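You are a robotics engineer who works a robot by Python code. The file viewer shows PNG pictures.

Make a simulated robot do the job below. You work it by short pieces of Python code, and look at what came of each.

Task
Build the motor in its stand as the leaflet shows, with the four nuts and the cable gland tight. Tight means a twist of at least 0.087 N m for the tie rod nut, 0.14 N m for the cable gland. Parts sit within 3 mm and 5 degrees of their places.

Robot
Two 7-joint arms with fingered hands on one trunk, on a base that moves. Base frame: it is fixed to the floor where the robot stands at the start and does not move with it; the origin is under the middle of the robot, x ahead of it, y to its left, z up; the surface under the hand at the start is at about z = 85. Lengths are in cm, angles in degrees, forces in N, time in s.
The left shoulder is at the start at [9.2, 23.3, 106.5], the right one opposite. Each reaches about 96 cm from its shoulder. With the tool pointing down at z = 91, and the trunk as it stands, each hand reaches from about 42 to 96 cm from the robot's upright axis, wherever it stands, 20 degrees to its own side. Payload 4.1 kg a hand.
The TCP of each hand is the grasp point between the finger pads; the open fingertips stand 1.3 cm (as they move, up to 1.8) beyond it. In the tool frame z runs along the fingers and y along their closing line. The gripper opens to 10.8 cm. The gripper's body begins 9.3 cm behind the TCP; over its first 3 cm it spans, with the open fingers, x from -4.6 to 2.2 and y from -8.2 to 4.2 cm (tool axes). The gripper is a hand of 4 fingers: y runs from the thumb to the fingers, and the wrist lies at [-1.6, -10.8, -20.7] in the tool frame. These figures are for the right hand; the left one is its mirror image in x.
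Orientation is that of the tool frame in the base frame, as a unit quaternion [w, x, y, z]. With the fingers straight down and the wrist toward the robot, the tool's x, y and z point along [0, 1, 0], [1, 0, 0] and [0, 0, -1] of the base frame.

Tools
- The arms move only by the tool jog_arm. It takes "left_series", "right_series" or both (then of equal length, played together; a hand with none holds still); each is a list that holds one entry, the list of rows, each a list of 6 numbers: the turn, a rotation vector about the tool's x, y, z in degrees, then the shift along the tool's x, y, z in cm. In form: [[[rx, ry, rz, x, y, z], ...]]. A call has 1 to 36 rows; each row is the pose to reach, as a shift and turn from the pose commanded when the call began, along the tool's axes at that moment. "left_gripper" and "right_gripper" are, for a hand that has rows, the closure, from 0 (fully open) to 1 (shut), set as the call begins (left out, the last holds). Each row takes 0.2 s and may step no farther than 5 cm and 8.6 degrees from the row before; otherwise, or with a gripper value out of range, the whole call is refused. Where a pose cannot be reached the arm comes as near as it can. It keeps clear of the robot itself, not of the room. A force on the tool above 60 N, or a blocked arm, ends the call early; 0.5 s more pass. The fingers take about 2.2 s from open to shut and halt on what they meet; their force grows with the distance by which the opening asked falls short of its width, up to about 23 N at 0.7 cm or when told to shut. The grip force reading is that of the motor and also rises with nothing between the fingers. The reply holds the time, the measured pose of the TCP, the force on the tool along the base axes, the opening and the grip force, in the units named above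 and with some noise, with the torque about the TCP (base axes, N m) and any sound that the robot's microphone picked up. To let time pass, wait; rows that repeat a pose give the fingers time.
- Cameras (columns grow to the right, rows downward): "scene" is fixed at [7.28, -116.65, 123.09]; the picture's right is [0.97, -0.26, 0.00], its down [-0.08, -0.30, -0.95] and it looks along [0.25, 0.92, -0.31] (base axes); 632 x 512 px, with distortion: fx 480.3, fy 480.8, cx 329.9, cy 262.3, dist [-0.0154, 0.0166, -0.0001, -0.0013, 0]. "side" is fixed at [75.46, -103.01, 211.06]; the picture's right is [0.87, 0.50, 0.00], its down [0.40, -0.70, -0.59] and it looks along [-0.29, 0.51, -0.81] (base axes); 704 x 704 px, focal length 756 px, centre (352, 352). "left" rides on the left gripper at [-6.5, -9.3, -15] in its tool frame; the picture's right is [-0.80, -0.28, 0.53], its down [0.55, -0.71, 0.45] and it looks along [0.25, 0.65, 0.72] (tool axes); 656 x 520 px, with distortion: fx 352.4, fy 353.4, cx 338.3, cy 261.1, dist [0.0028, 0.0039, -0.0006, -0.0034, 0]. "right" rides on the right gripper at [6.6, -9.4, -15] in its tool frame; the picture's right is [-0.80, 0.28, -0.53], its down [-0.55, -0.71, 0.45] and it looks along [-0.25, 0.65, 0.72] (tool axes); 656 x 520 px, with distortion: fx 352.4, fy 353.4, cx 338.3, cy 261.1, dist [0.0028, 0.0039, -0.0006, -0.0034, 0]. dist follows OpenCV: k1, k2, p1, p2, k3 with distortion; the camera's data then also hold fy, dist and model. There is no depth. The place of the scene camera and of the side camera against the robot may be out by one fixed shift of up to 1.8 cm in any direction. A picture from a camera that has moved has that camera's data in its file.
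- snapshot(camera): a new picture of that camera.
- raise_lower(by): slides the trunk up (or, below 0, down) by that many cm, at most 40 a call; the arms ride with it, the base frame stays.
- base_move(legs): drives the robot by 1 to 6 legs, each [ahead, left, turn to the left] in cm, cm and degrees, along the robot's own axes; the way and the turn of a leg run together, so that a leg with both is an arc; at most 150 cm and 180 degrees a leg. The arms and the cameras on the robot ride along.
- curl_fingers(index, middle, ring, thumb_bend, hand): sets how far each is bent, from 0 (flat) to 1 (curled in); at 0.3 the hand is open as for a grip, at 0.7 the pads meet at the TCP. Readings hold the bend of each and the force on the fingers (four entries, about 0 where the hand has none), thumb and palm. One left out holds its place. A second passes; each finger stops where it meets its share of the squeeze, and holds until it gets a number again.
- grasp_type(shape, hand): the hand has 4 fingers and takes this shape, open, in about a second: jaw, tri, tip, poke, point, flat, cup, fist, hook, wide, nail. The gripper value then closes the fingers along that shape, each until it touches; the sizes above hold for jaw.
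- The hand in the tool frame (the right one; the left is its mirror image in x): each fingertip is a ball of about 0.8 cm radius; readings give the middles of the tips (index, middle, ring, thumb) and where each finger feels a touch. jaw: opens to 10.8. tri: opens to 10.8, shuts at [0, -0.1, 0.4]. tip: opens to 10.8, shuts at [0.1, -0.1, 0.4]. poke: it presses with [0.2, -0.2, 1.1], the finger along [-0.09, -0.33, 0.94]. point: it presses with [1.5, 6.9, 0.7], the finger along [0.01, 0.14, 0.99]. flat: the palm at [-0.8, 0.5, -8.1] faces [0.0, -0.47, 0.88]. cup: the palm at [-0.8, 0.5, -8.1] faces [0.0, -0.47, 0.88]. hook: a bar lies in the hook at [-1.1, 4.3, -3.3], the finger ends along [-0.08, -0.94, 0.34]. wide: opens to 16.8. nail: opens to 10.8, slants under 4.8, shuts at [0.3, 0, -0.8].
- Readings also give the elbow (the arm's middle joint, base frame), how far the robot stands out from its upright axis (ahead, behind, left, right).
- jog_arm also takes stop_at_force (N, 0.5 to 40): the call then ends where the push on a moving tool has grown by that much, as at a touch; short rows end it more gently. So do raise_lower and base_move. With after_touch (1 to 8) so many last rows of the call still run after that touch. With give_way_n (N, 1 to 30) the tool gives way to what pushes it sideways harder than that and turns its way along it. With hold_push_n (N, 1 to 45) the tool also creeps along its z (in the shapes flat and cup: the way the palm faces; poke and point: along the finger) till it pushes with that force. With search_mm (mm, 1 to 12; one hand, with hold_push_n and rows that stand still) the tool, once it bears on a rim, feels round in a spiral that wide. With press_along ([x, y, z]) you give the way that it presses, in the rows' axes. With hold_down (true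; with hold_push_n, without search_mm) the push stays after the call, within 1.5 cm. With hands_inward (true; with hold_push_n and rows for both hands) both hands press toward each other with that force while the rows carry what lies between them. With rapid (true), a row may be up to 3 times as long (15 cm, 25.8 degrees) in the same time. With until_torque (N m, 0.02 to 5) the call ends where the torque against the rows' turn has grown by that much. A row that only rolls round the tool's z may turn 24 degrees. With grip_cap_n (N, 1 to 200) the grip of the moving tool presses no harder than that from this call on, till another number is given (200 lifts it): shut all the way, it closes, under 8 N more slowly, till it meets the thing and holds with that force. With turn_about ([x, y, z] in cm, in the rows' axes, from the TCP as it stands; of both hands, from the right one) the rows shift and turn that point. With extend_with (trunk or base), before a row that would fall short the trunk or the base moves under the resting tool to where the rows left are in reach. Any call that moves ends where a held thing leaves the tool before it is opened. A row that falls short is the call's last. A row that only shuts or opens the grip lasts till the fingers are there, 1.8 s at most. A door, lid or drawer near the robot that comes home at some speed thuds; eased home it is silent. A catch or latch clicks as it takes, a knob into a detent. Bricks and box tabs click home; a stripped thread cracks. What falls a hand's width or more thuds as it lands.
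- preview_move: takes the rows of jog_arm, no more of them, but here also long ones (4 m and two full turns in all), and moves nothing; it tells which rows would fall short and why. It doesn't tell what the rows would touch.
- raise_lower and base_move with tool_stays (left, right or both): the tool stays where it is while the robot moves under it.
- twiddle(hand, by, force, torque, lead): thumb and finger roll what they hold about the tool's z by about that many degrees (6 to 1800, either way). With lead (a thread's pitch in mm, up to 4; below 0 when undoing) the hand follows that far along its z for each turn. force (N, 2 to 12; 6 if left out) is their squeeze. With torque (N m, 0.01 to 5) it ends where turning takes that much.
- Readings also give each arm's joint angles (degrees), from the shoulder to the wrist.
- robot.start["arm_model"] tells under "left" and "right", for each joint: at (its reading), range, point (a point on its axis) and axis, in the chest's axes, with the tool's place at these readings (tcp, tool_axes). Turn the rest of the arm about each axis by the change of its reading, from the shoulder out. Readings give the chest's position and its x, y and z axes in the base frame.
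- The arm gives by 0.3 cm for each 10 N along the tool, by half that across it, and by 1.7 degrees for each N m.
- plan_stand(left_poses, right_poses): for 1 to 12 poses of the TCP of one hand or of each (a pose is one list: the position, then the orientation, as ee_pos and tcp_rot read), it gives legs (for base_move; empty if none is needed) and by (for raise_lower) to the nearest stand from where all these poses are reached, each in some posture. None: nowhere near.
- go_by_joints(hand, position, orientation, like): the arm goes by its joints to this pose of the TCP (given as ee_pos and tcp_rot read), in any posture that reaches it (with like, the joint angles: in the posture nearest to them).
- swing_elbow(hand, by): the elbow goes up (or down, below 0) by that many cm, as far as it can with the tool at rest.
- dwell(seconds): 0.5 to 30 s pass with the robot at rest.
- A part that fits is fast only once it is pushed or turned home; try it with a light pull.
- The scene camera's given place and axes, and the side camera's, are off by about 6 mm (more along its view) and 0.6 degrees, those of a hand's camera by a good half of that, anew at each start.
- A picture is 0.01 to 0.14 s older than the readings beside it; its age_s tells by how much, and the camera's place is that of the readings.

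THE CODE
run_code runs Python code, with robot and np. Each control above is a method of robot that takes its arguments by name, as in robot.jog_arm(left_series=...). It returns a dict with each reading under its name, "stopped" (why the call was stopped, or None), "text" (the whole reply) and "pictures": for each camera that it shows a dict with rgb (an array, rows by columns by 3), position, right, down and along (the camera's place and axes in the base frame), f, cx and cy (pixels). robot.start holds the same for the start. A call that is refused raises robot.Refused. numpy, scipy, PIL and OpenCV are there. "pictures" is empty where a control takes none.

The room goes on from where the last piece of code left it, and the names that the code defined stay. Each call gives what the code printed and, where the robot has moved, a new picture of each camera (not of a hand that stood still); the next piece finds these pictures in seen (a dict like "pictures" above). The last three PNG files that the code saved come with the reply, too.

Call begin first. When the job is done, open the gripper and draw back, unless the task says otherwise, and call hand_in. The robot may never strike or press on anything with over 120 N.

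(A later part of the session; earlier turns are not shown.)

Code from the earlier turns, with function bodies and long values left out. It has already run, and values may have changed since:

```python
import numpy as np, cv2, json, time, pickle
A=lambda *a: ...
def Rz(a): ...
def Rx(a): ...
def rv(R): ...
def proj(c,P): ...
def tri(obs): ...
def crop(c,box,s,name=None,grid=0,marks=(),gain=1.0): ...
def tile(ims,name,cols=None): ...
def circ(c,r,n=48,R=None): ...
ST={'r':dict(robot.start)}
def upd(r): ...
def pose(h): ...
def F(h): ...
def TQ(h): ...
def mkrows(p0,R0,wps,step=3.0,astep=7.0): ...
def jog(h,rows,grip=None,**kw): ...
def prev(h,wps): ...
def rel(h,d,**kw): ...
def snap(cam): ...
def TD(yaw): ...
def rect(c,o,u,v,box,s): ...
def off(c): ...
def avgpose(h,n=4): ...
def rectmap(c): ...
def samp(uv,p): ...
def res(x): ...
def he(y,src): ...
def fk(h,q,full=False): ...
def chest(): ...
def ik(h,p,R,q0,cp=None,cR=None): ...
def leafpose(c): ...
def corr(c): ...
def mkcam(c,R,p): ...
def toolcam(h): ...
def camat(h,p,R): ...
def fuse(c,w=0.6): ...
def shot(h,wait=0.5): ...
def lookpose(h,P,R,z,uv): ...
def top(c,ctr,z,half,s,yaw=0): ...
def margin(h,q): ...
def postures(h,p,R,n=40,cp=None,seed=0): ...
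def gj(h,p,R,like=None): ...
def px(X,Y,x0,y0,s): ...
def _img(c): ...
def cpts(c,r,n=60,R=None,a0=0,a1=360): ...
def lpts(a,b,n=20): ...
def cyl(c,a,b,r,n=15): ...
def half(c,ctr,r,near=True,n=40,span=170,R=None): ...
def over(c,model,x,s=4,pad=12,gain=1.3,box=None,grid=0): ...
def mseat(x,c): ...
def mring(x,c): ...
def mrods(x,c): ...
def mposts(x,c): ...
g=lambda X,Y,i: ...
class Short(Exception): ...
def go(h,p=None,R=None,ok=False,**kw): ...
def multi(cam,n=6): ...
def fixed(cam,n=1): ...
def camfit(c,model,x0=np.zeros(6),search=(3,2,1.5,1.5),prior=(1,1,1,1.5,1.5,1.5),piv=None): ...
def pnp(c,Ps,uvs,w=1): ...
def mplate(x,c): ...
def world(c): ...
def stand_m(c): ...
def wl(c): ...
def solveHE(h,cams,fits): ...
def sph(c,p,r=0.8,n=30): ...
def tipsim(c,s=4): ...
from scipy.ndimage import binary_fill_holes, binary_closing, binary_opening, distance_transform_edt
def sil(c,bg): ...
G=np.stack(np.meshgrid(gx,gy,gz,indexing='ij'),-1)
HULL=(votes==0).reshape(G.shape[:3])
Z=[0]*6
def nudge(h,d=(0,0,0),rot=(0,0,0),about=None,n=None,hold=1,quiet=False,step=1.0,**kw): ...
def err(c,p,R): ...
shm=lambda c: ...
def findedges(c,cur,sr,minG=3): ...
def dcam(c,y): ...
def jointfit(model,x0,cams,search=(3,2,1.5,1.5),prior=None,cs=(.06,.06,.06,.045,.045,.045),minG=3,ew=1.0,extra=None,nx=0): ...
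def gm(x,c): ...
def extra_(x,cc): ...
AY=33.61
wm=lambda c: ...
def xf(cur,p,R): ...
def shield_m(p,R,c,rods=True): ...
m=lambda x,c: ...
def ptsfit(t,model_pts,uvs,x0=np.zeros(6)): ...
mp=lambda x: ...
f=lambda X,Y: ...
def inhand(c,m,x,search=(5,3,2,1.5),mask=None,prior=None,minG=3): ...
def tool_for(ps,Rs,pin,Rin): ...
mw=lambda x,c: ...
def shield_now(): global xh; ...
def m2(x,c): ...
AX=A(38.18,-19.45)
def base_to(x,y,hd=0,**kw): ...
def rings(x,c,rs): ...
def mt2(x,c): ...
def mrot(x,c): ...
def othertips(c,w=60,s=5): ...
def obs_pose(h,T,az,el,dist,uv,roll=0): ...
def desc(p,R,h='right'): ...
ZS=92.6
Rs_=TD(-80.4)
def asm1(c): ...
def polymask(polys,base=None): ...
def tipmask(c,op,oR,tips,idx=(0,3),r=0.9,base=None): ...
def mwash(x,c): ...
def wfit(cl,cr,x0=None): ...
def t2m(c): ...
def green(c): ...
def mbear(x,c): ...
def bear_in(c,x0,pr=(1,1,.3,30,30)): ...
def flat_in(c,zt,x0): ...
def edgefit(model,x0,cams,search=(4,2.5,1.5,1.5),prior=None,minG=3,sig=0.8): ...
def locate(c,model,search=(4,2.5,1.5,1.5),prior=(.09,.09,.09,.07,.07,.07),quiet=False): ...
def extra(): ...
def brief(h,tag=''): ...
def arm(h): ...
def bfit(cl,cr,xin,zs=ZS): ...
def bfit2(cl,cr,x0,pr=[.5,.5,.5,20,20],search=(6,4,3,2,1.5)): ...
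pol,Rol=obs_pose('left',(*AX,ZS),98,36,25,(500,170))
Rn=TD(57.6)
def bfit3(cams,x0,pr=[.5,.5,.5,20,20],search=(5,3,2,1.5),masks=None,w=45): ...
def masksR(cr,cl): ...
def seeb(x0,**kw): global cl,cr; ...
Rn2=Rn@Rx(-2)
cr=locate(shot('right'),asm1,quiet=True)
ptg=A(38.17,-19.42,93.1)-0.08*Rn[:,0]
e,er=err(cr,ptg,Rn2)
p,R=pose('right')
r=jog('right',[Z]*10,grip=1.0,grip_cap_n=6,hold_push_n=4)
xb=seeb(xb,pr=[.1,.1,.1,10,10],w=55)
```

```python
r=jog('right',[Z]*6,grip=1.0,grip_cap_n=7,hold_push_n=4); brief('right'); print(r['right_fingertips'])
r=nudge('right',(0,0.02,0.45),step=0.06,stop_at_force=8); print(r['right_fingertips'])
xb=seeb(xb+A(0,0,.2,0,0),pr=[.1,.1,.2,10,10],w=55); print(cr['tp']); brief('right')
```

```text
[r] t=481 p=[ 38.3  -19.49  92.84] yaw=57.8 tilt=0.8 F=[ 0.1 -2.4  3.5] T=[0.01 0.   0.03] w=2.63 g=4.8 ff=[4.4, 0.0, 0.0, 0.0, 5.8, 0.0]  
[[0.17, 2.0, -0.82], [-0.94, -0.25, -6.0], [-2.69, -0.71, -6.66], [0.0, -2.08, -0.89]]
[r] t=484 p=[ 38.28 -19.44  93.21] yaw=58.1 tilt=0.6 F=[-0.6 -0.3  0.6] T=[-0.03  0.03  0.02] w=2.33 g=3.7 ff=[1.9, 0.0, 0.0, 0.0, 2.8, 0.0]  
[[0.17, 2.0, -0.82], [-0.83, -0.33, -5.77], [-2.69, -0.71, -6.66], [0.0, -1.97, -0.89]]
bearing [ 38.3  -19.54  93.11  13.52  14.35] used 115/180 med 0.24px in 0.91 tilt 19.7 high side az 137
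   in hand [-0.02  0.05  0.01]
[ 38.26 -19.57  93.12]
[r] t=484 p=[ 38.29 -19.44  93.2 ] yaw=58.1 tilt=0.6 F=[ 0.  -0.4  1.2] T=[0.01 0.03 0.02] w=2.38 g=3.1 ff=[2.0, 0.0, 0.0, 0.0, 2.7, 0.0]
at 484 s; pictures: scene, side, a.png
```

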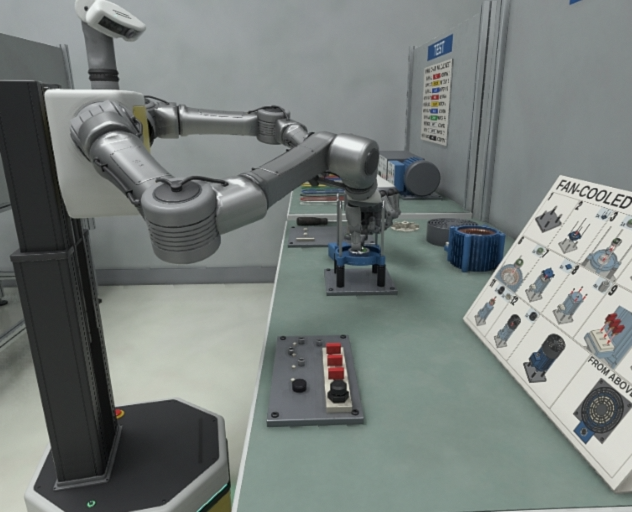

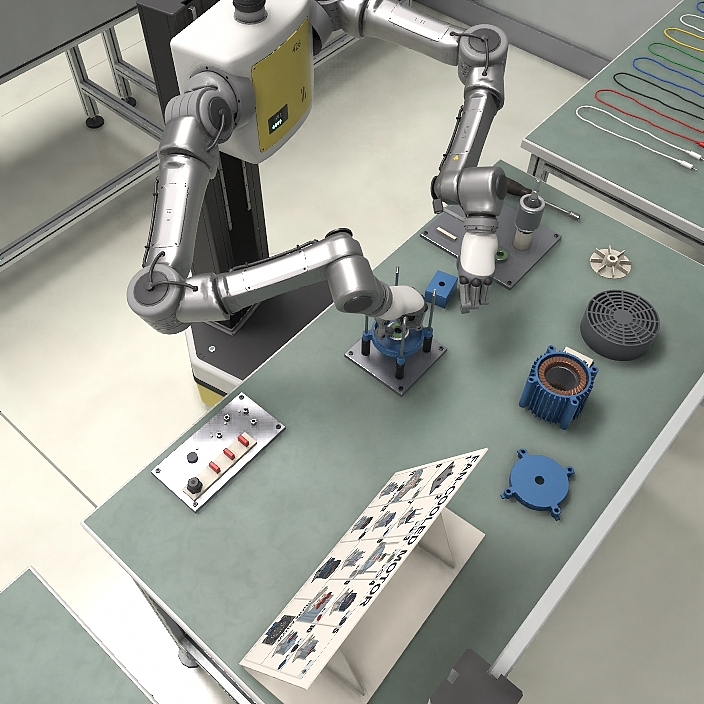

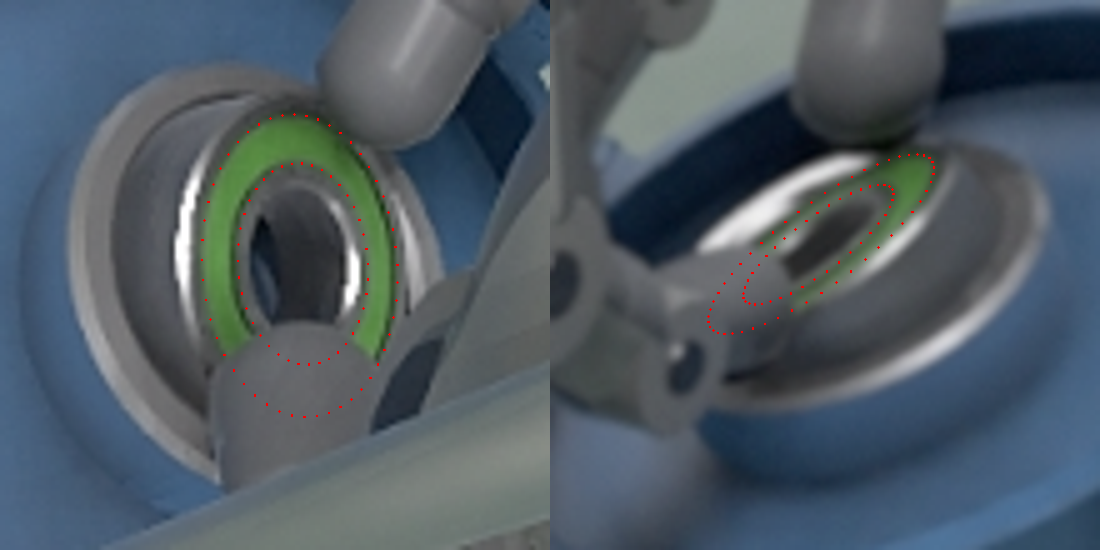

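```python
r=jog('right',[Z]*4,grip=0.69); nudge('right',(0,0,-0.3),quiet=True)
r=jog('right',[Z]*6,hold_push_n=5); brief('right'); print(r['right_fingertips'])
r=jog('right',[Z]*8,grip=1.0,grip_cap_n=18,hold_push_n=6); brief('right'); print(r['right_fingertips'])
if r['stopped']:
    r=jog('right',[Z]*6,grip=1.0,grip_cap_n=18,hold_push_n=6); brief('right'); print(r['right_fingertips'])
xb=seeb(xb,pr=[.1,.1,.2,10,10],w=55); print(cr['tp'])
```

```text
[r] t=488 p=[ 38.37 -19.41  92.8 ] yaw=58.0 tilt=0.5 F=[ 0.3 -0.8  7.5] T=[-0.1   0.14 -0.01] w=3.38 g=0.1 ff=[0.0, 0.0, 0.1, 0.1, 7.2, 0.1]  
[[0.12, 2.5, -0.76], [-0.89, -0.36, -5.16], [-2.68, -0.83, -5.97], [-0.07, -2.52, -0.96]]
[r] t=490 p=[ 38.4  -19.39  92.78] yaw=57.8 tilt=0.9 F=[1.5 0.2 3.2] T=[ 0.06 -0.04 -0.06] w=2.9 g=4.7 ff=[6.3, 0.0, 0.0, 0.0, 3.7, 0.0]  
[[0.15, 2.33, -0.79], [-0.87, -0.45, -5.47], [-2.73, -0.71, -6.3], [-0.05, -2.24, -0.85]]
bearing [ 38.32 -19.54  93.11  13.13  14.16] used 136/180 med 0.22px in 0.92 tilt 19.3 high side az 137
   in hand [-0.05 -0.01 -0.32]
[ 38.29 -19.5   92.79]
at 491 s; pictures: scene, right, side, a.png
```

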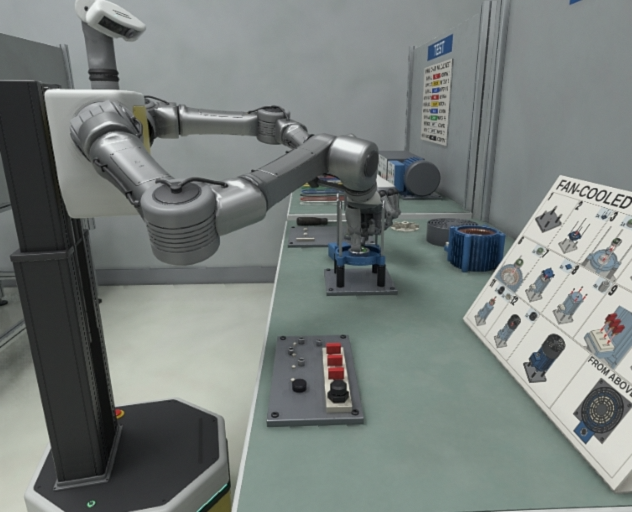

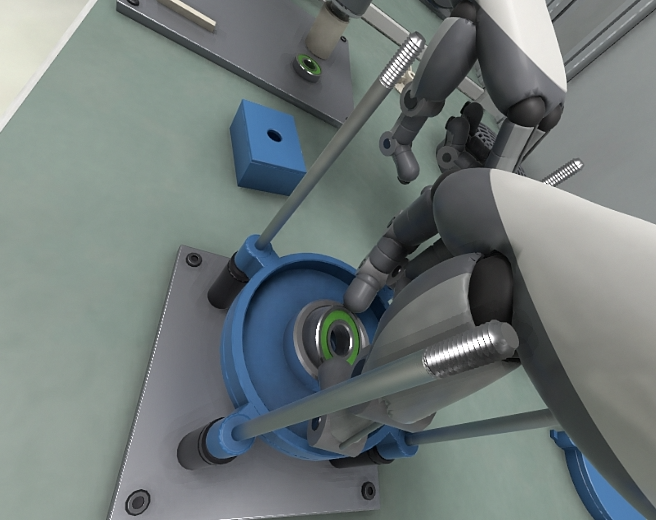

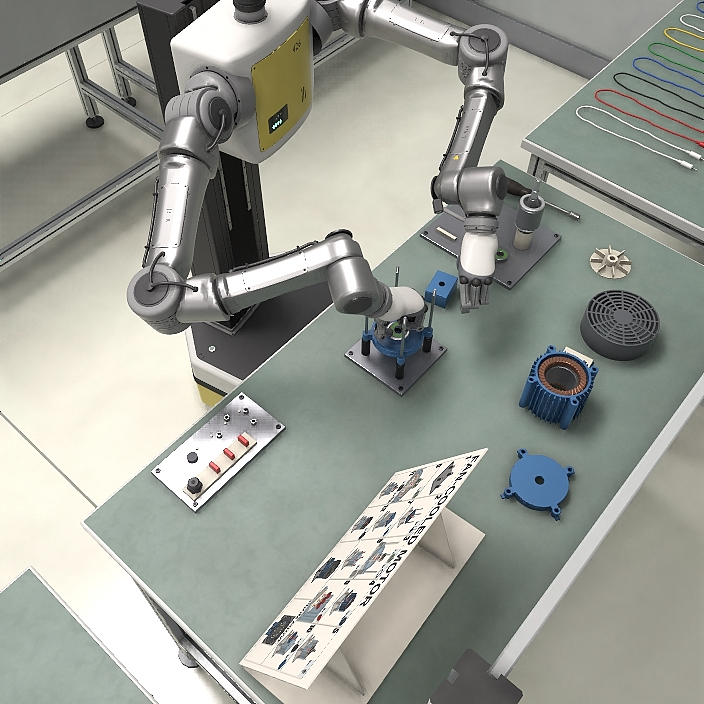

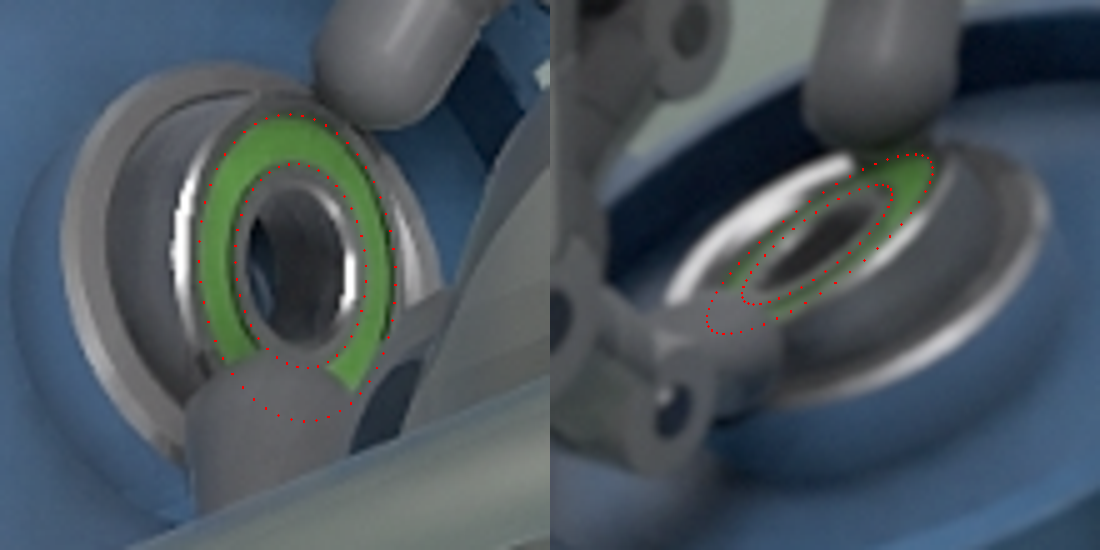

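```python
r=jog('right',[Z]*10,grip=1.0,grip_cap_n=200); brief('right'); print(r['right_fingertips']); print([l for l in r['text'].split('\n') if 'right' in l and ('touch' in l or 'bend' in l)])
r=nudge('right',(0,0.0,0.45),step=0.06,stop_at_force=10); print(r['right_fingertips'])
xb=seeb(xb+A(0,0,.1,0,0),pr=[.1,.1,.2,10,10],w=55); print(cr['tp']); brief('right')
```

```text
[r] t=493 p=[ 38.4  -19.41  92.79] yaw=57.8 tilt=0.9 F=[ 2.  -0.1  3.4] T=[ 0.1  -0.02 -0.06] w=2.89 g=4.6 ff=[6.2, 0.0, 0.0, 0.0, 3.9, 0.0]  
[[0.15, 2.33, -0.79], [-0.87, -0.45, -5.47], [-2.74, -0.71, -6.33], [-0.05, -2.24, -0.85]]
['right_bend: [0.67, 0.95, 0.97, 0.29]', 'right_touch: [[0.37, 2.12, 0.11], -, -, [-0.32, -1.74, 0.05]]']
[r] t=495 p=[ 38.36 -19.53  92.96] yaw=57.8 tilt=0.7 F=[-1.1 -1.3  1.7] T=[-0.02  0.01  0.02] w=2.56 g=5.2 ff=[1.8, 0.1, 0.0, 0.0, 3.9, 0.1]  
[[0.25, 1.96, -0.8], [-0.87, -0.45, -5.47], [-2.74, -0.71, -6.33], [0.0, -1.94, -0.89]]
bearing [ 38.3  -19.54  93.12  13.43  14.45] used 113/180 med 0.23px in 0.87 tilt 19.7 high side az 137
   in hand [ 0.02  0.06 -0.18]
[ 38.29 -19.59  92.94]
[r] t=495 p=[ 38.37 -19.53  92.98] yaw=57.8 tilt=0.7 F=[-0.9 -2.5  1.3] T=[-0.05  0.05  0.04] w=2.62 g=4.9 ff=[1.8, 0.1, 0.0, 0.0, 4.1, 0.0]
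at 495 s; pictures: scene, right, side, a.png
```

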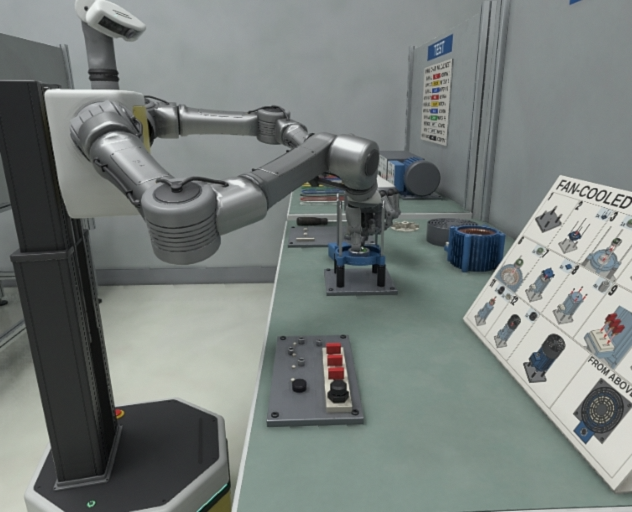

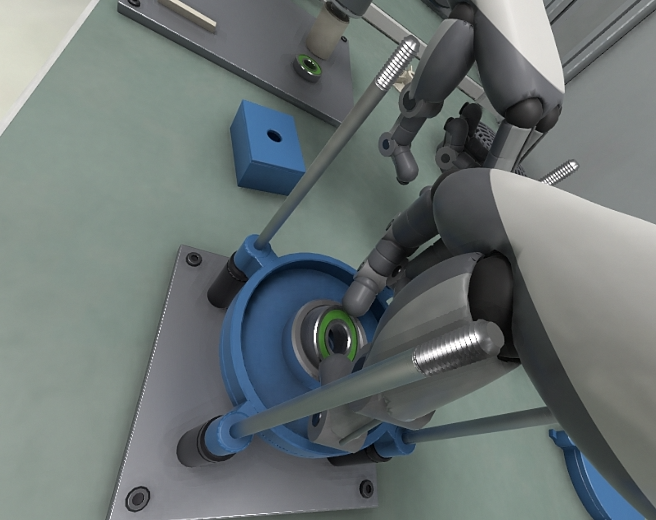

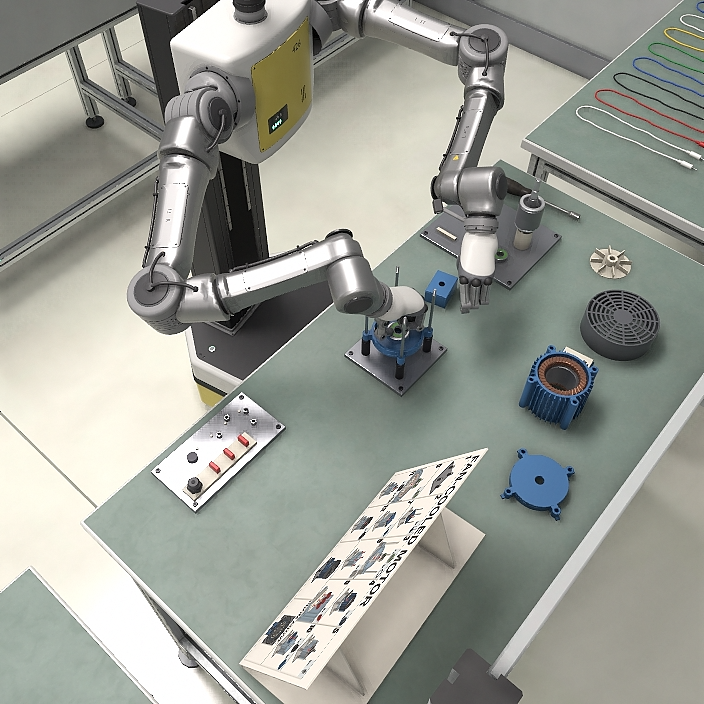

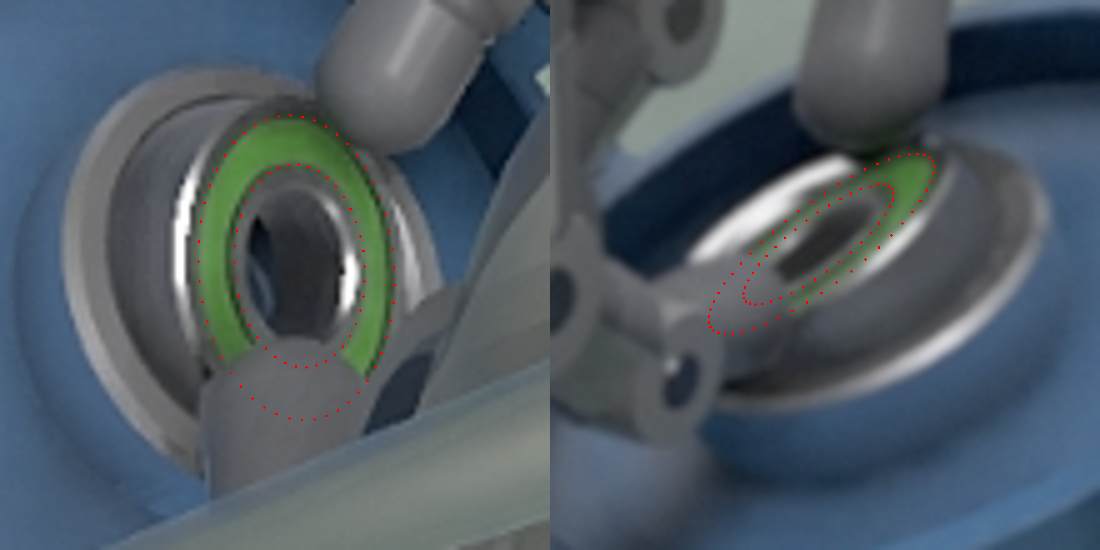

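```python
def touch(h): print('  touch',[l.split(':',1)[1] for l in ST['r']['text'].split('\n') if l.startswith(h+'_touch')], 'tips',A(ST['r'][h+'_fingertips'])[[0,3]].tolist())
r=jog('right',[Z]*4,grip=0.66)
nudge('right',(0,0,2.5))
r=upd(robot.grasp_type(shape='tip',hand='right')); brief('right')
r=jog('right',[Z]*8,grip=0.6); brief('right'); touch('right')
xb=seeb(xb,pr=[.1,.1,.1,10,10],w=55)
ptg=A(38.22,-19.45,93.9)+0.05*Rn[:,0]
e,er=err(cr,ptg,Rn); nudge('right',e,er,stop_at_force=3,step=0.3)
r=nudge('right',(0,0,-0.6),step=0.07,stop_at_force=2); touch('right')
xb=seeb(xb,pr=[.1,.1,.1,10,10],w=60); print(cr['tp'])
```

```text
[r] t=498 p=[ 38.33 -19.51  95.54] yaw=58.1 tilt=0.7 F=[ 0.5  0.3 -0.1] T=[-0.01  0.    0.02] w=3.58 g=0.2 ff=[0.0, 0.1, 0.0, 0.0, 0.1, 0.0]  
[r] t=499 p=[ 38.33 -19.5   95.53] yaw=58.1 tilt=0.7 F=[0.1 0.1 0.5] T=[ 0.   -0.02  0.02] w=10.32 g=0.0 ff=[0.0, 0.0, 0.1, 0.1, 0.0, 0.0]  
[r] t=502 p=[ 38.33 -19.51  95.53] yaw=57.8 tilt=0.7 F=[-0.6  0.2 -0.2] T=[0.01 0.01 0.01] w=4.32 g=0.1 ff=[0.0, 0.0, 0.1, 0.0, 0.0, 0.0]  
  touch [] tips [[0.07, 2.88, 0.37], [-0.24, -2.93, 0.3]]
bearing [ 38.31 -19.54  93.11  13.39  14.48] used 167/180 med 0.19px in 0.95 tilt 19.7 high side az 137
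   in hand [-0.05  0.03  2.32]
[r] t=504 p=[ 38.22 -19.11  93.94] yaw=57.5 tilt=0.2 F=[-0.6 -0.3  0.5] T=[ 0.03 -0.05 -0.01] w=4.32 g=0.1 ff=[0.1, 0.1, 0.0, 0.0, 0.1, 0.0]  
[r] t=507 p=[ 38.38 -19.21  93.37] yaw=57.5 tilt=0.2 F=[-0.1  1.   0.4] T=[ 0.   -0.03  0.03] w=4.33 g=0.0 ff=[0.0, 0.0, 0.0, 0.0, 0.4, 0.0]  
  touch [' [-, -, -, [-0.21, -2.33, 0.69]]'] tips [[0.07, 2.88, 0.37], [-0.2, -2.95, 0.32]]
bearing [ 38.31 -19.54  93.1   13.16  14.81] used 174/180 med 0.27px in 0.87 tilt 19.8 high side az 138
   in hand [-0.18 -0.09  0.16]
[ 38.21 -19.37  93.26]
at 507 s; pictures: scene, right, side, a.png
```

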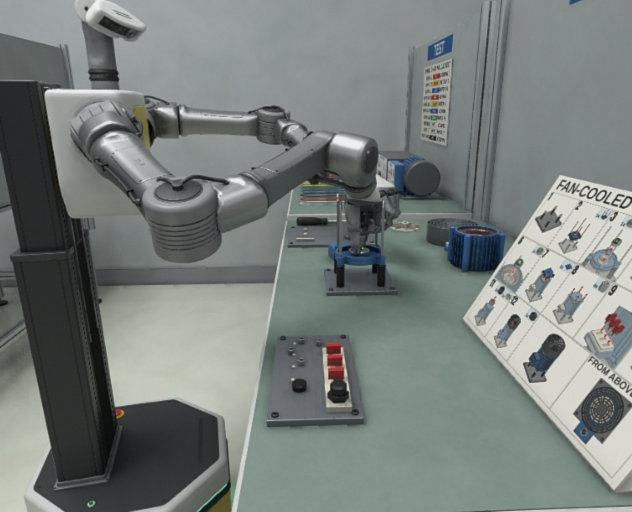

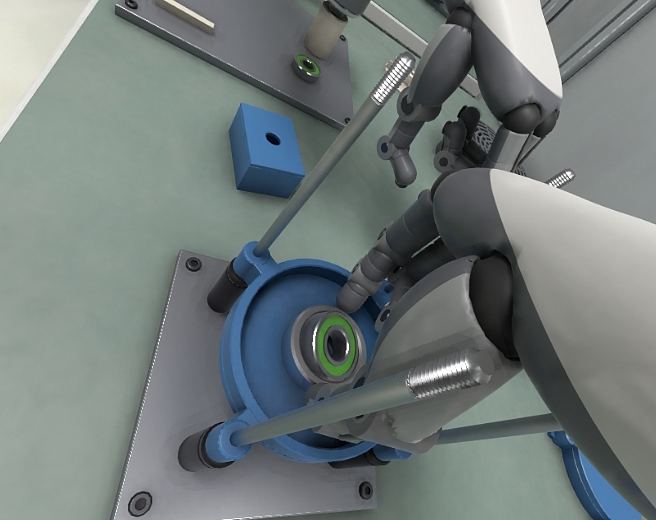

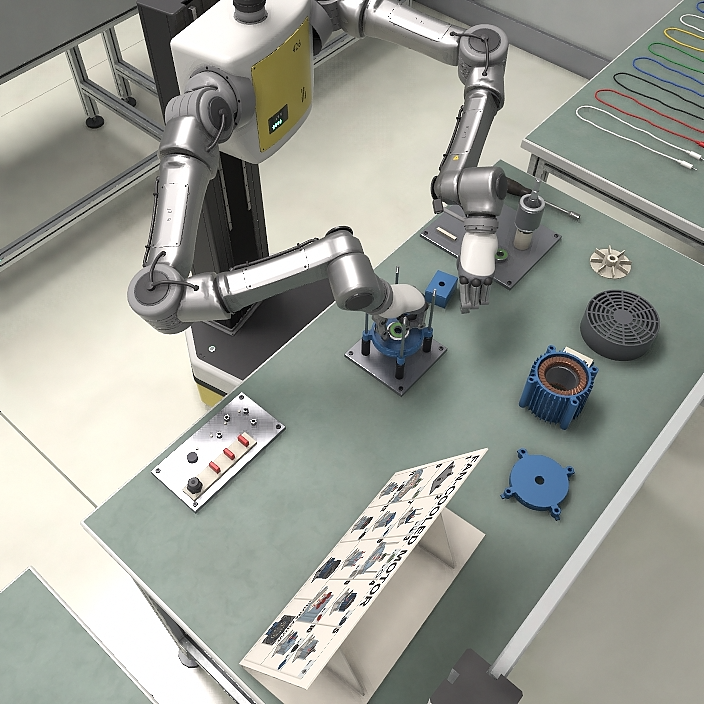

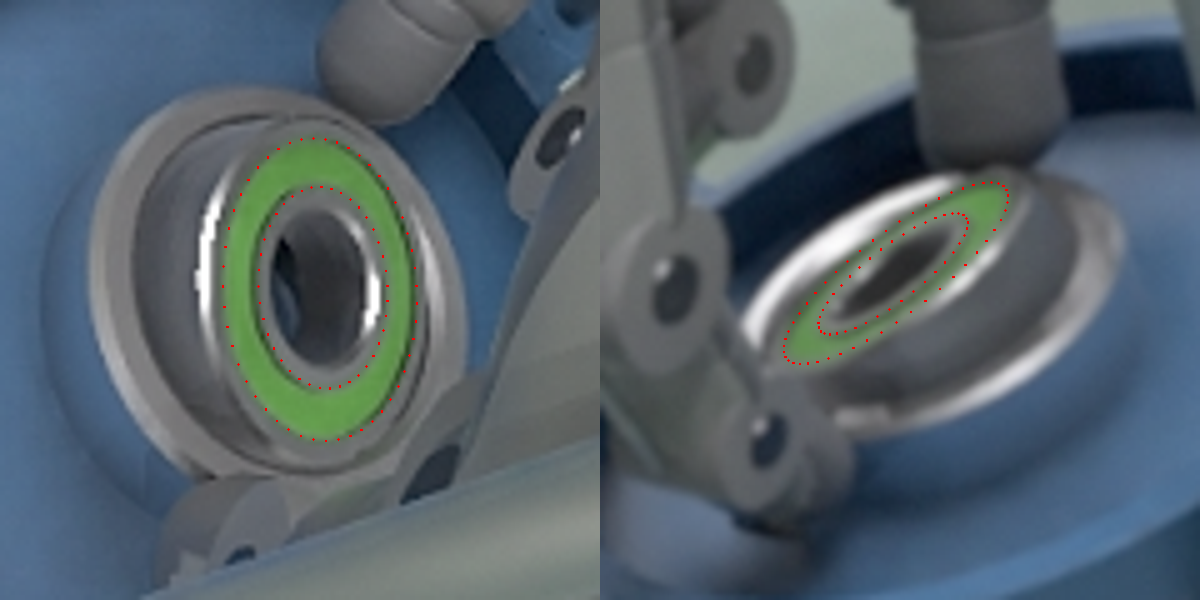

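```python
nudge('right',A(0,0,0.36)+0.08*Rn[:,0]-0.08*Rn[:,1])
r=jog('right',[Z]*10,grip=1.0,grip_cap_n=9); brief('right'); touch('right')
xb=seeb(xb,pr=[.1,.1,.1,10,10],w=60); print(cr['tp'])
r=nudge('right',(0,0.0,0.4),step=0.06,stop_at_force=10); touch('right')
xb=seeb(xb+A(0,0,.2,0,0),pr=[.1,.1,.2,10,10],w=60); print(cr['tp']); brief('right')
```

```text
[r] t=508 p=[ 38.17 -19.22  93.69] yaw=57.5 tilt=0.4 F=[-0.3  0.4  0.3] T=[ 0.04 -0.01 -0.01] w=4.31 g=0.2 ff=[0.1, 0.0, 0.0, 0.0, 0.0, 0.0]  
[r] t=510 p=[ 38.07 -19.24  93.95] yaw=57.5 tilt=0.4 F=[1.3 0.8 1.8] T=[ 0.06 -0.05 -0.01] w=2.9 g=5.4 ff=[4.8, 0.0, 0.0, 0.1, 2.3, 0.0]  
  touch [' [[-0.25, 1.95, 1.03], -, -, [0.11, -1.9, 1.01]]'] tips [[0.04, 2.11, 0.43], [-0.09, -1.93, 0.17]]
bearing [ 38.29 -19.56  93.14  16.93  12.42] used 113/180 med 0.31px in 0.86 tilt 21.0 high side az 126
   in hand [-0.26 -0.03  0.69]
[ 38.09 -19.4   93.84]
[r] t=513 p=[ 38.24 -19.21  94.27] yaw=57.5 tilt=0.3 F=[2.8 1.4 3.4] T=[0.01 0.01 0.03] w=1.85 g=8.6 ff=[6.2, 0.0, 0.1, 0.0, 3.7, 0.0]  
  touch [' [[0.13, 1.16, 0.52], -, -, [0.48, -1.28, 1.12]]'] tips [[0.15, 1.64, 0.38], [0.05, -1.03, 0.09]]
bearing [ 38.39 -19.74  93.33  12.34  14.57] used 39/180 med 0.31px in 0.67 tilt 19.1 high side az 140
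   in hand [-0.38 -0.38  0.95]
[ 38.27 -19.21  94.28]
[r] t=514 p=[ 38.29 -19.18  94.32] yaw=57.5 tilt=0.3 F=[4.2 2.3 3.3] T=[-0.03  0.03  0.  ] w=1.59 g=8.9 ff=[6.9, 0.0, 0.0, 0.0, 3.3, 0.0]
at 514 s; pictures: scene, right, side, a.png
```

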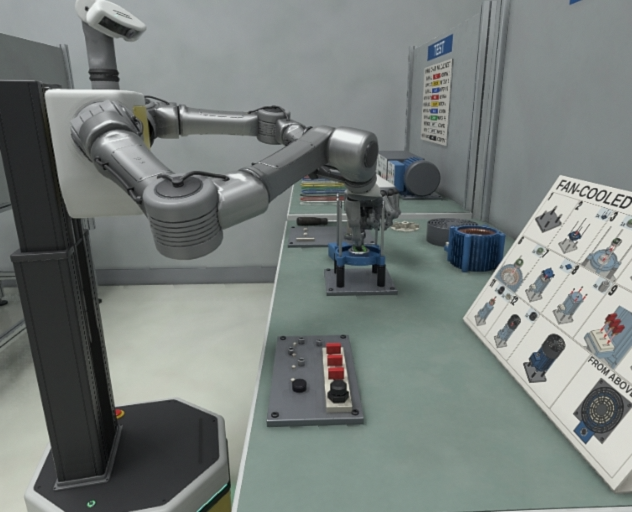

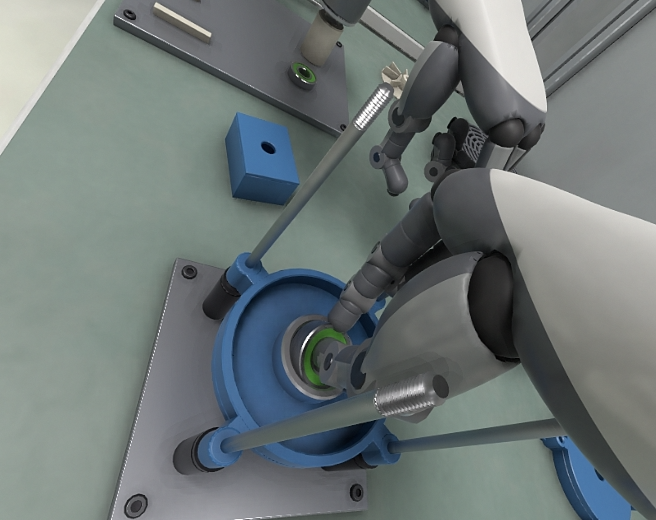

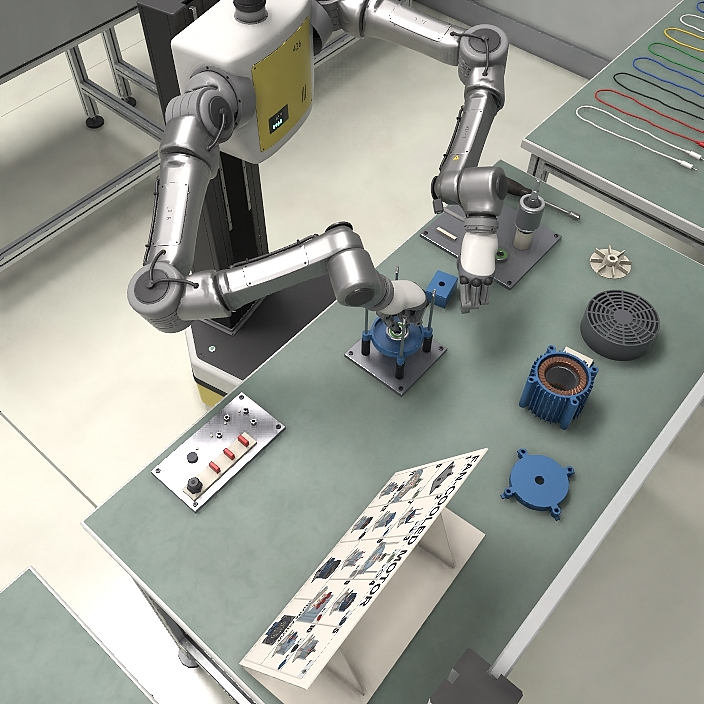

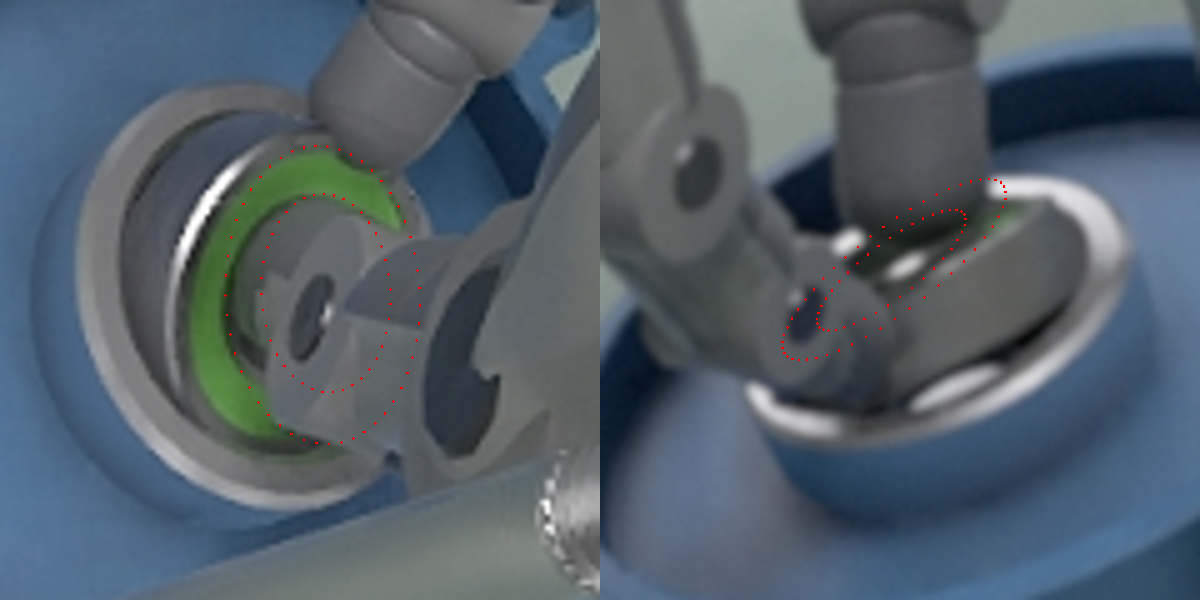

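```python
r=jog('right',[Z]*6,grip=0.6); brief('right')
nudge('right',(0,0,2.5),step=0.5)
cr=locate(shot('right'),asm1,quiet=True); cl=locate(shot('left',0),asm1,quiet=True)
u=proj(cr,(*AX,93)); v=proj(cl,(*AX,93))
def gcen(c,u,w=45):
    g=green(c)['_f'][...,0]; x0,y0=np.round(u-w).astype(int); m=g[y0:y0+2*w,x0:x0+2*w]>70; yy,xx=np.nonzero(m); return A(x0+(xx.max()+xx.min())/2,y0+(yy.max()+yy.min())/2)
try:
    pc_,e=tri([(cr,gcen(cr,u)),(cl,gcen(cl,v))]); print(pc_,e)
    xb=bfit3([cr,cl],[*pc_,17,6],pr=[.2,.2,.2,15,15],masks=masksR(cr,cl),w=60,search=(7,5,3,2,1.5))
except Exception as ex:
    print(ex); tile([crop(cr,(*(u-60),*(u+60)),5,gain=1.4),crop(cl,(*(v-60),*(v+60)),5,gain=1.4)],'a.png')
```

```text
[r] t=516 p=[ 38.2  -19.23  94.3 ] yaw=57.4 tilt=0.3 F=[ 0.1 -0.6  0.5] T=[ 0.01 -0.02  0.  ] w=4.11 g=0.1 ff=[0.1, 0.0, 0.0, 0.0, 0.0, 0.0]  
[r] t=518 p=[ 38.2  -19.36  96.62] yaw=57.4 tilt=0.3 F=[-1.   0.6  0.6] T=[-0.02 -0.03 -0.01] w=4.11 g=0.0 ff=[0.1, 0.0, 0.1, 0.0, 0.0, 0.0]  
[ 38.19 -19.62  92.95] [0.09 0.11]
bearing [ 38.25 -19.61  92.99  22.61   8.  ] used 167/180 med 0.24px in 0.83 tilt 24.0 high side az 109
at 518 s; pictures: scene, right, side, a.png
```

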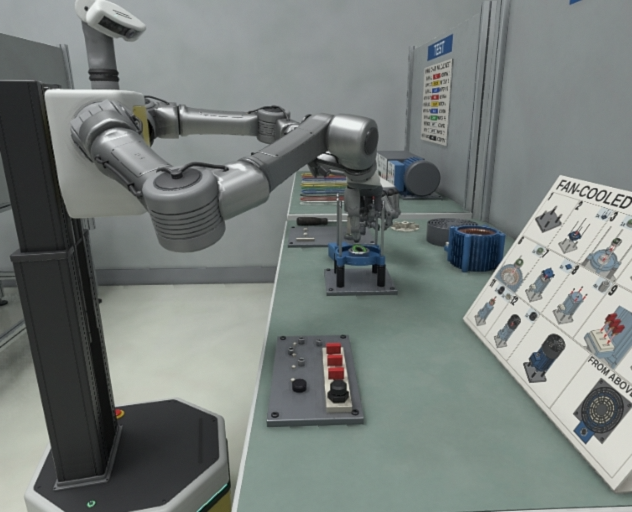

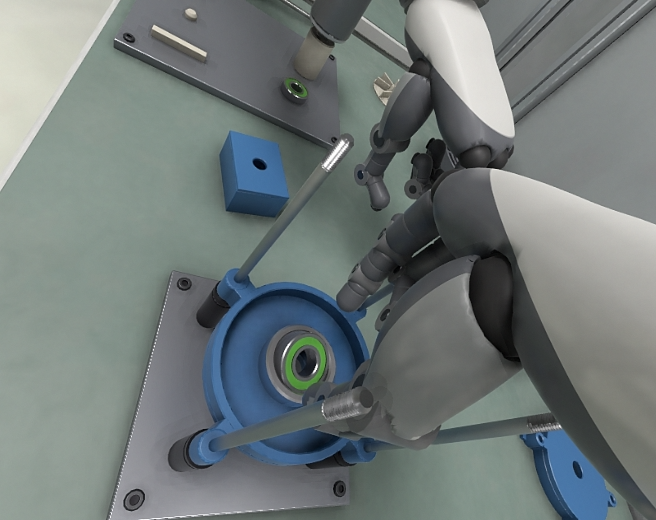

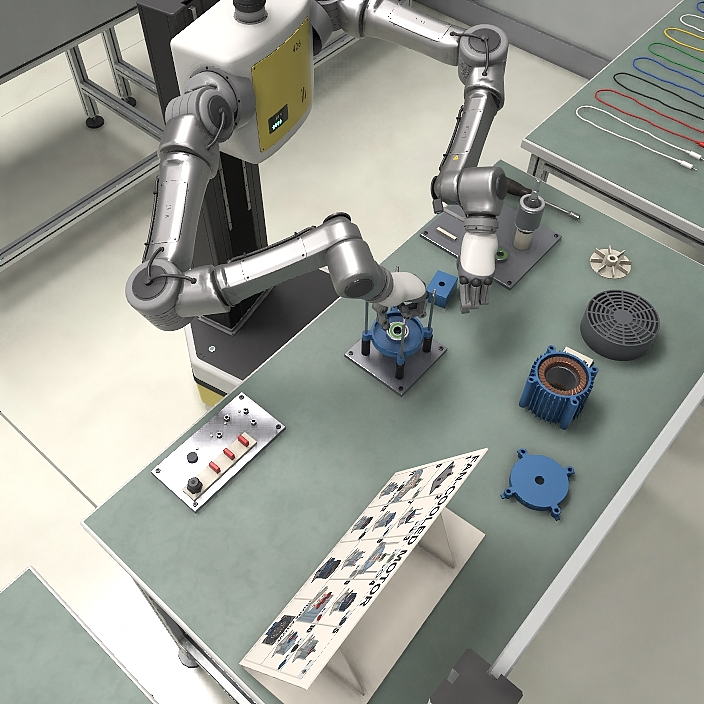

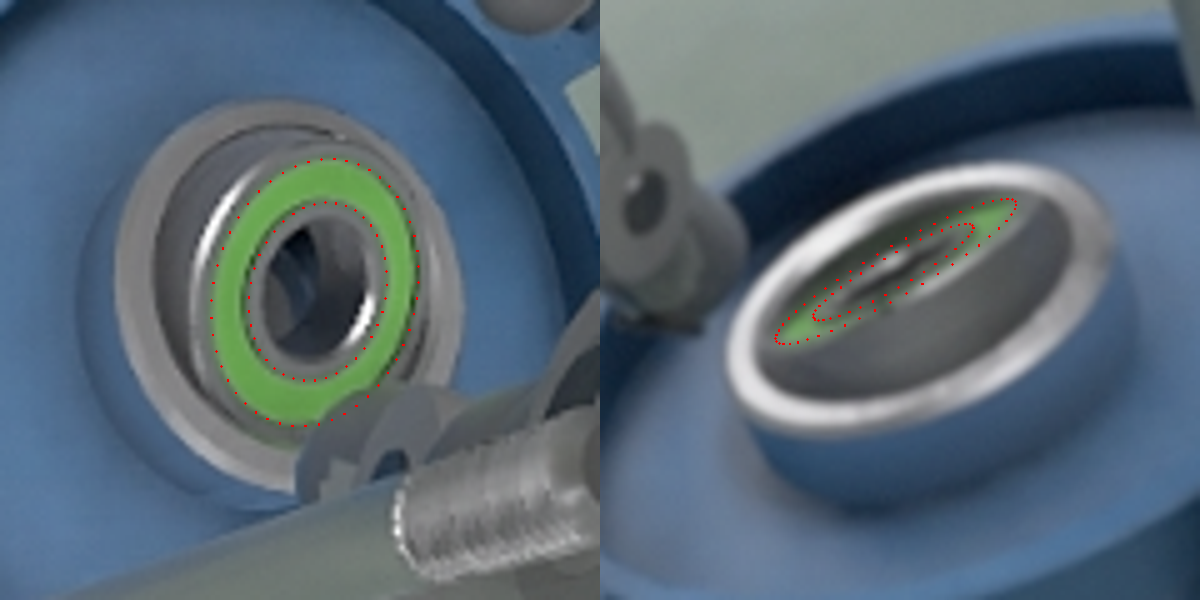

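```python
from scipy.ndimage import binary_erosion
Hc=binary_opening(HULL,np.ones((5,5,2))); HP_=G[Hc&~binary_erosion(Hc)]
def handpts(h,p,R): return (HP_*(A(1,1,1) if h=='right' else A(-1,1,1)))@R.T+p
RODS=np.array([AX+(Rz(AY+90*k)@A(6.204,0,0))[:2] for k in range(4)])
def rodclear(h,p,R,top=104.4):
    Q=handpts(h,p,R); Q=Q[Q[:,2]<top]
    return np.array([np.linalg.norm(Q[:,:2]-r_,axis=1).min()-0.3 for r_ in RODS])
for y in (-76,-80,-84,-88,-92):
    R=TD(y); p=A(38.26,-19.66,93.62)-1.55*R[:,1]; print(y,rodclear('left',p,R))
print('before',rodclear('left',A(*AX,92.8),Rs_))
r=nudge('right',(0,0,12),stop_at_force=2.5)
po,Ro=obs_pose('right',(*AX,ZS),-168,33,24,(150,170)); desc(po,Ro); print(prev('right',[(A(30,-31,110),Ro),(po,Ro)]))
go('right',po,Ro,via=[(A(30,-31,110),Ro)],grip=0.9); arm('right')
```

```text
-76 [ 0.94 -0.06  3.31  2.13]
-80 [0.65 0.11 3.32 2.15]
-84 [0.44 0.35 3.33 2.15]
-88 [0.21 0.59 3.32 2.13]
-92 [-0.04  0.9   3.29  2.  ]
before [0.57 0.83 2.9  0.98]
[r] t=524 p=[ 38.14 -19.08 108.66] yaw=57.4 tilt=0.3 F=[-1.  -0.5  0.7] T=[ 0.    0.   -0.02] w=4.11 g=0.1 ff=[0.0, 0.0, 0.1, 0.0, 0.0, 0.0]  
  tcp [ 30.48 -31.75  94.39] yaw -7 tilt 18 wrist [ 13.85 -31.31 110.84] cam [ 18.49 -23.63 105.67]
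every row is in reach
right fingertips at the last pose, as now bent (base frame): [[33.5, -32.4, 95.0], [28.5, -32.7, 99.2], [27.8, -34.4, 100.0], [27.8, -31.9, 93.2]]
[r] t=528 p=[ 30.62 -32.03  94.6 ] yaw=-6.8 tilt=17.7 F=[-0.4  0.1 -0.1] T=[0.01 0.02 0.01] w=1.01 g=0.2 ff=[0.1, 0.0, 0.2, 0.0, 0.1, 0.1]  
  q [-12.7, 64.2, 5.1, 138.1, 27.3, -64.3, 49.6] elbow [-16.31, -44.45, 101.01]
at 528 s; pictures: scene, right, side
```

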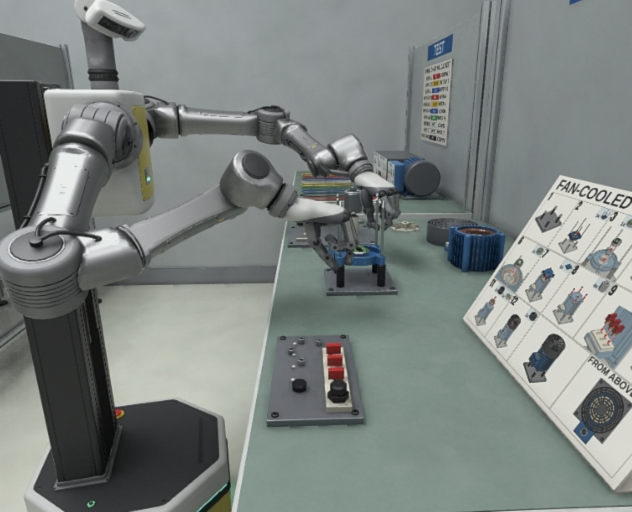

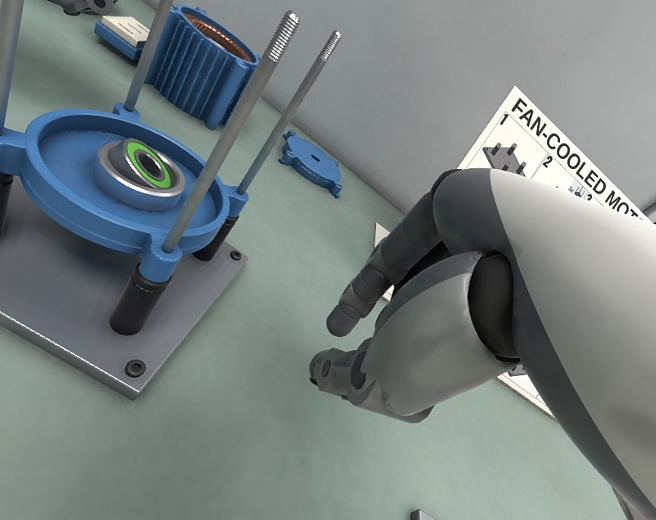

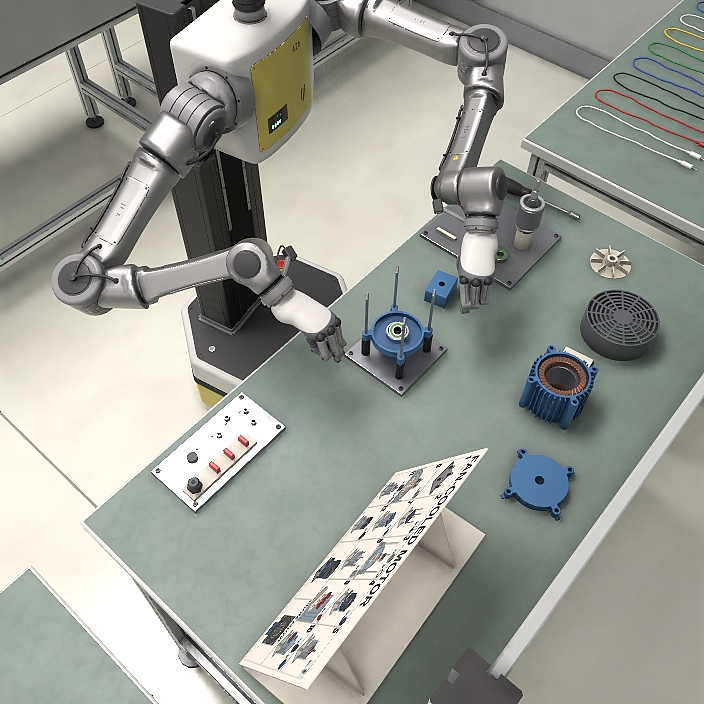

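```python
Rq=TD(-84.5)
go('left',A(38.1,-18.3,108),Rq,via=[(pol+A(0,3,15),Rol)]); arm('left')
r=upd(robot.grasp_type(shape='tip',hand='left')); r=jog('left',[Z]*10,grip=0.85); brief('left'); touch('left')
cl=locate(shot('left'),asm1); cr=locate(shot('right',0),asm1)
xb=bfit3([cr,cl],xb,pr=[.2,.2,.2,15,15],w=60)
ti=A(ST['r']['left_fingertips'])[0]
pi_=A(xb[0]+0.02,xb[1]-0.07,94.7); ptg=pi_-Rq@ti; e,er=err(cl,ptg,Rq); print(ptg,e,er)
nudge('left',(e[0],e[1],0),er); r=nudge('left',(0,0,e[2]),stop_at_force=2.5)
cl=locate(shot('left'),asm1); cr=locate(shot('right',0),asm1); print(err(cl,ptg,Rq))
def view2(T=None,w=60,s=5,tips='left',gain=1.4):
    T=A(*AX,93.2) if T is None else A(T); o=cl if tips=='left' else cr; ims=[]
    for c in (cr,cl):
        u=proj(c,T); mk=[proj(c,sph(c,o['tp']+o['tR']@t_,0.68)[0]) for t_ in o['tips'][[0,3]]] if tips else []
        ims.append(crop(c,(*(u-w),*(u+w)),s,marks=mk,gain=gain))
    tile(ims,'a.png')
view2()
```

```text
[l] t=531 p=[ 38.25 -18.33 107.87] yaw=-84.3 tilt=0.0 F=[-0.9 -0.1 -0.2] T=[0.03 0.   0.  ] w=1.11 g=0.1 ff=[0.0, 0.0, 0.1, 0.1, 0.0, 0.1]  
  q [105.9, 6.4, -73.2, 67.1, 103.3, -54.2, -2.6] elbow [24.33, 24.38, 127.9]
[l] t=537 p=[ 38.24 -18.34 107.87] yaw=-84.3 tilt=0.0 F=[ 0.7 -0.1  0.1] T=[-0.01 -0.02  0.  ] w=1.73 g=0.0 ff=[0.0, 0.0, 0.0, 0.0, 0.1, 0.0]  
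  touch [] tips [[-0.03, 1.54, 0.4], [0.01, -1.69, 0.36]]
  locate l [-0.02  0.01 -0.02 -0.04  0.09  0.07] used 383/450 med 0.32px in 0.78
  locate r [-0.05 -0.01  0.04  0.06  0.04  0.03] used 332/450 med 0.30px in 0.81
bearing [ 38.23 -19.62  92.96  23.03   7.39] used 180/180 med 0.19px in 0.96 tilt 24.2 high side az 108
[ 38.13 -18.15  95.1 ] [ -0.12   0.27 -12.8 ] [-0.07  0.14 -0.33]
[l] t=538 p=[ 38.1  -18.03 108.02] yaw=-84.6 tilt=0.2 F=[-0.1 -0.4 -0.2] T=[-0.01  0.03  0.03] w=1.73 g=0.1 ff=[0.1, 0.0, 0.0, 0.1, 0.0, 0.0]  
[l] t=544 p=[ 37.9  -18.02  95.17] yaw=-84.6 tilt=0.3 F=[-0.1  0.2 -1.1] T=[-0.01 -0.02 -0.01] w=1.73 g=0.0 ff=[0.1, 0.0, 0.1, 0.1, 0.0, 0.0]  
  locate l [-0.08 -0.    0.01 -0.08  0.1   0.01] used 250/450 med 0.39px in 0.70
  locate r [-0.07 -0.03  0.02  0.06  0.04  0.04] used 328/450 med 0.27px in 0.77
(array([ 0.11, -0.02, -0.06]), array([-0.23,  0.04,  0.2 ]))
at 544 s; pictures: scene, left, side, a.png
```

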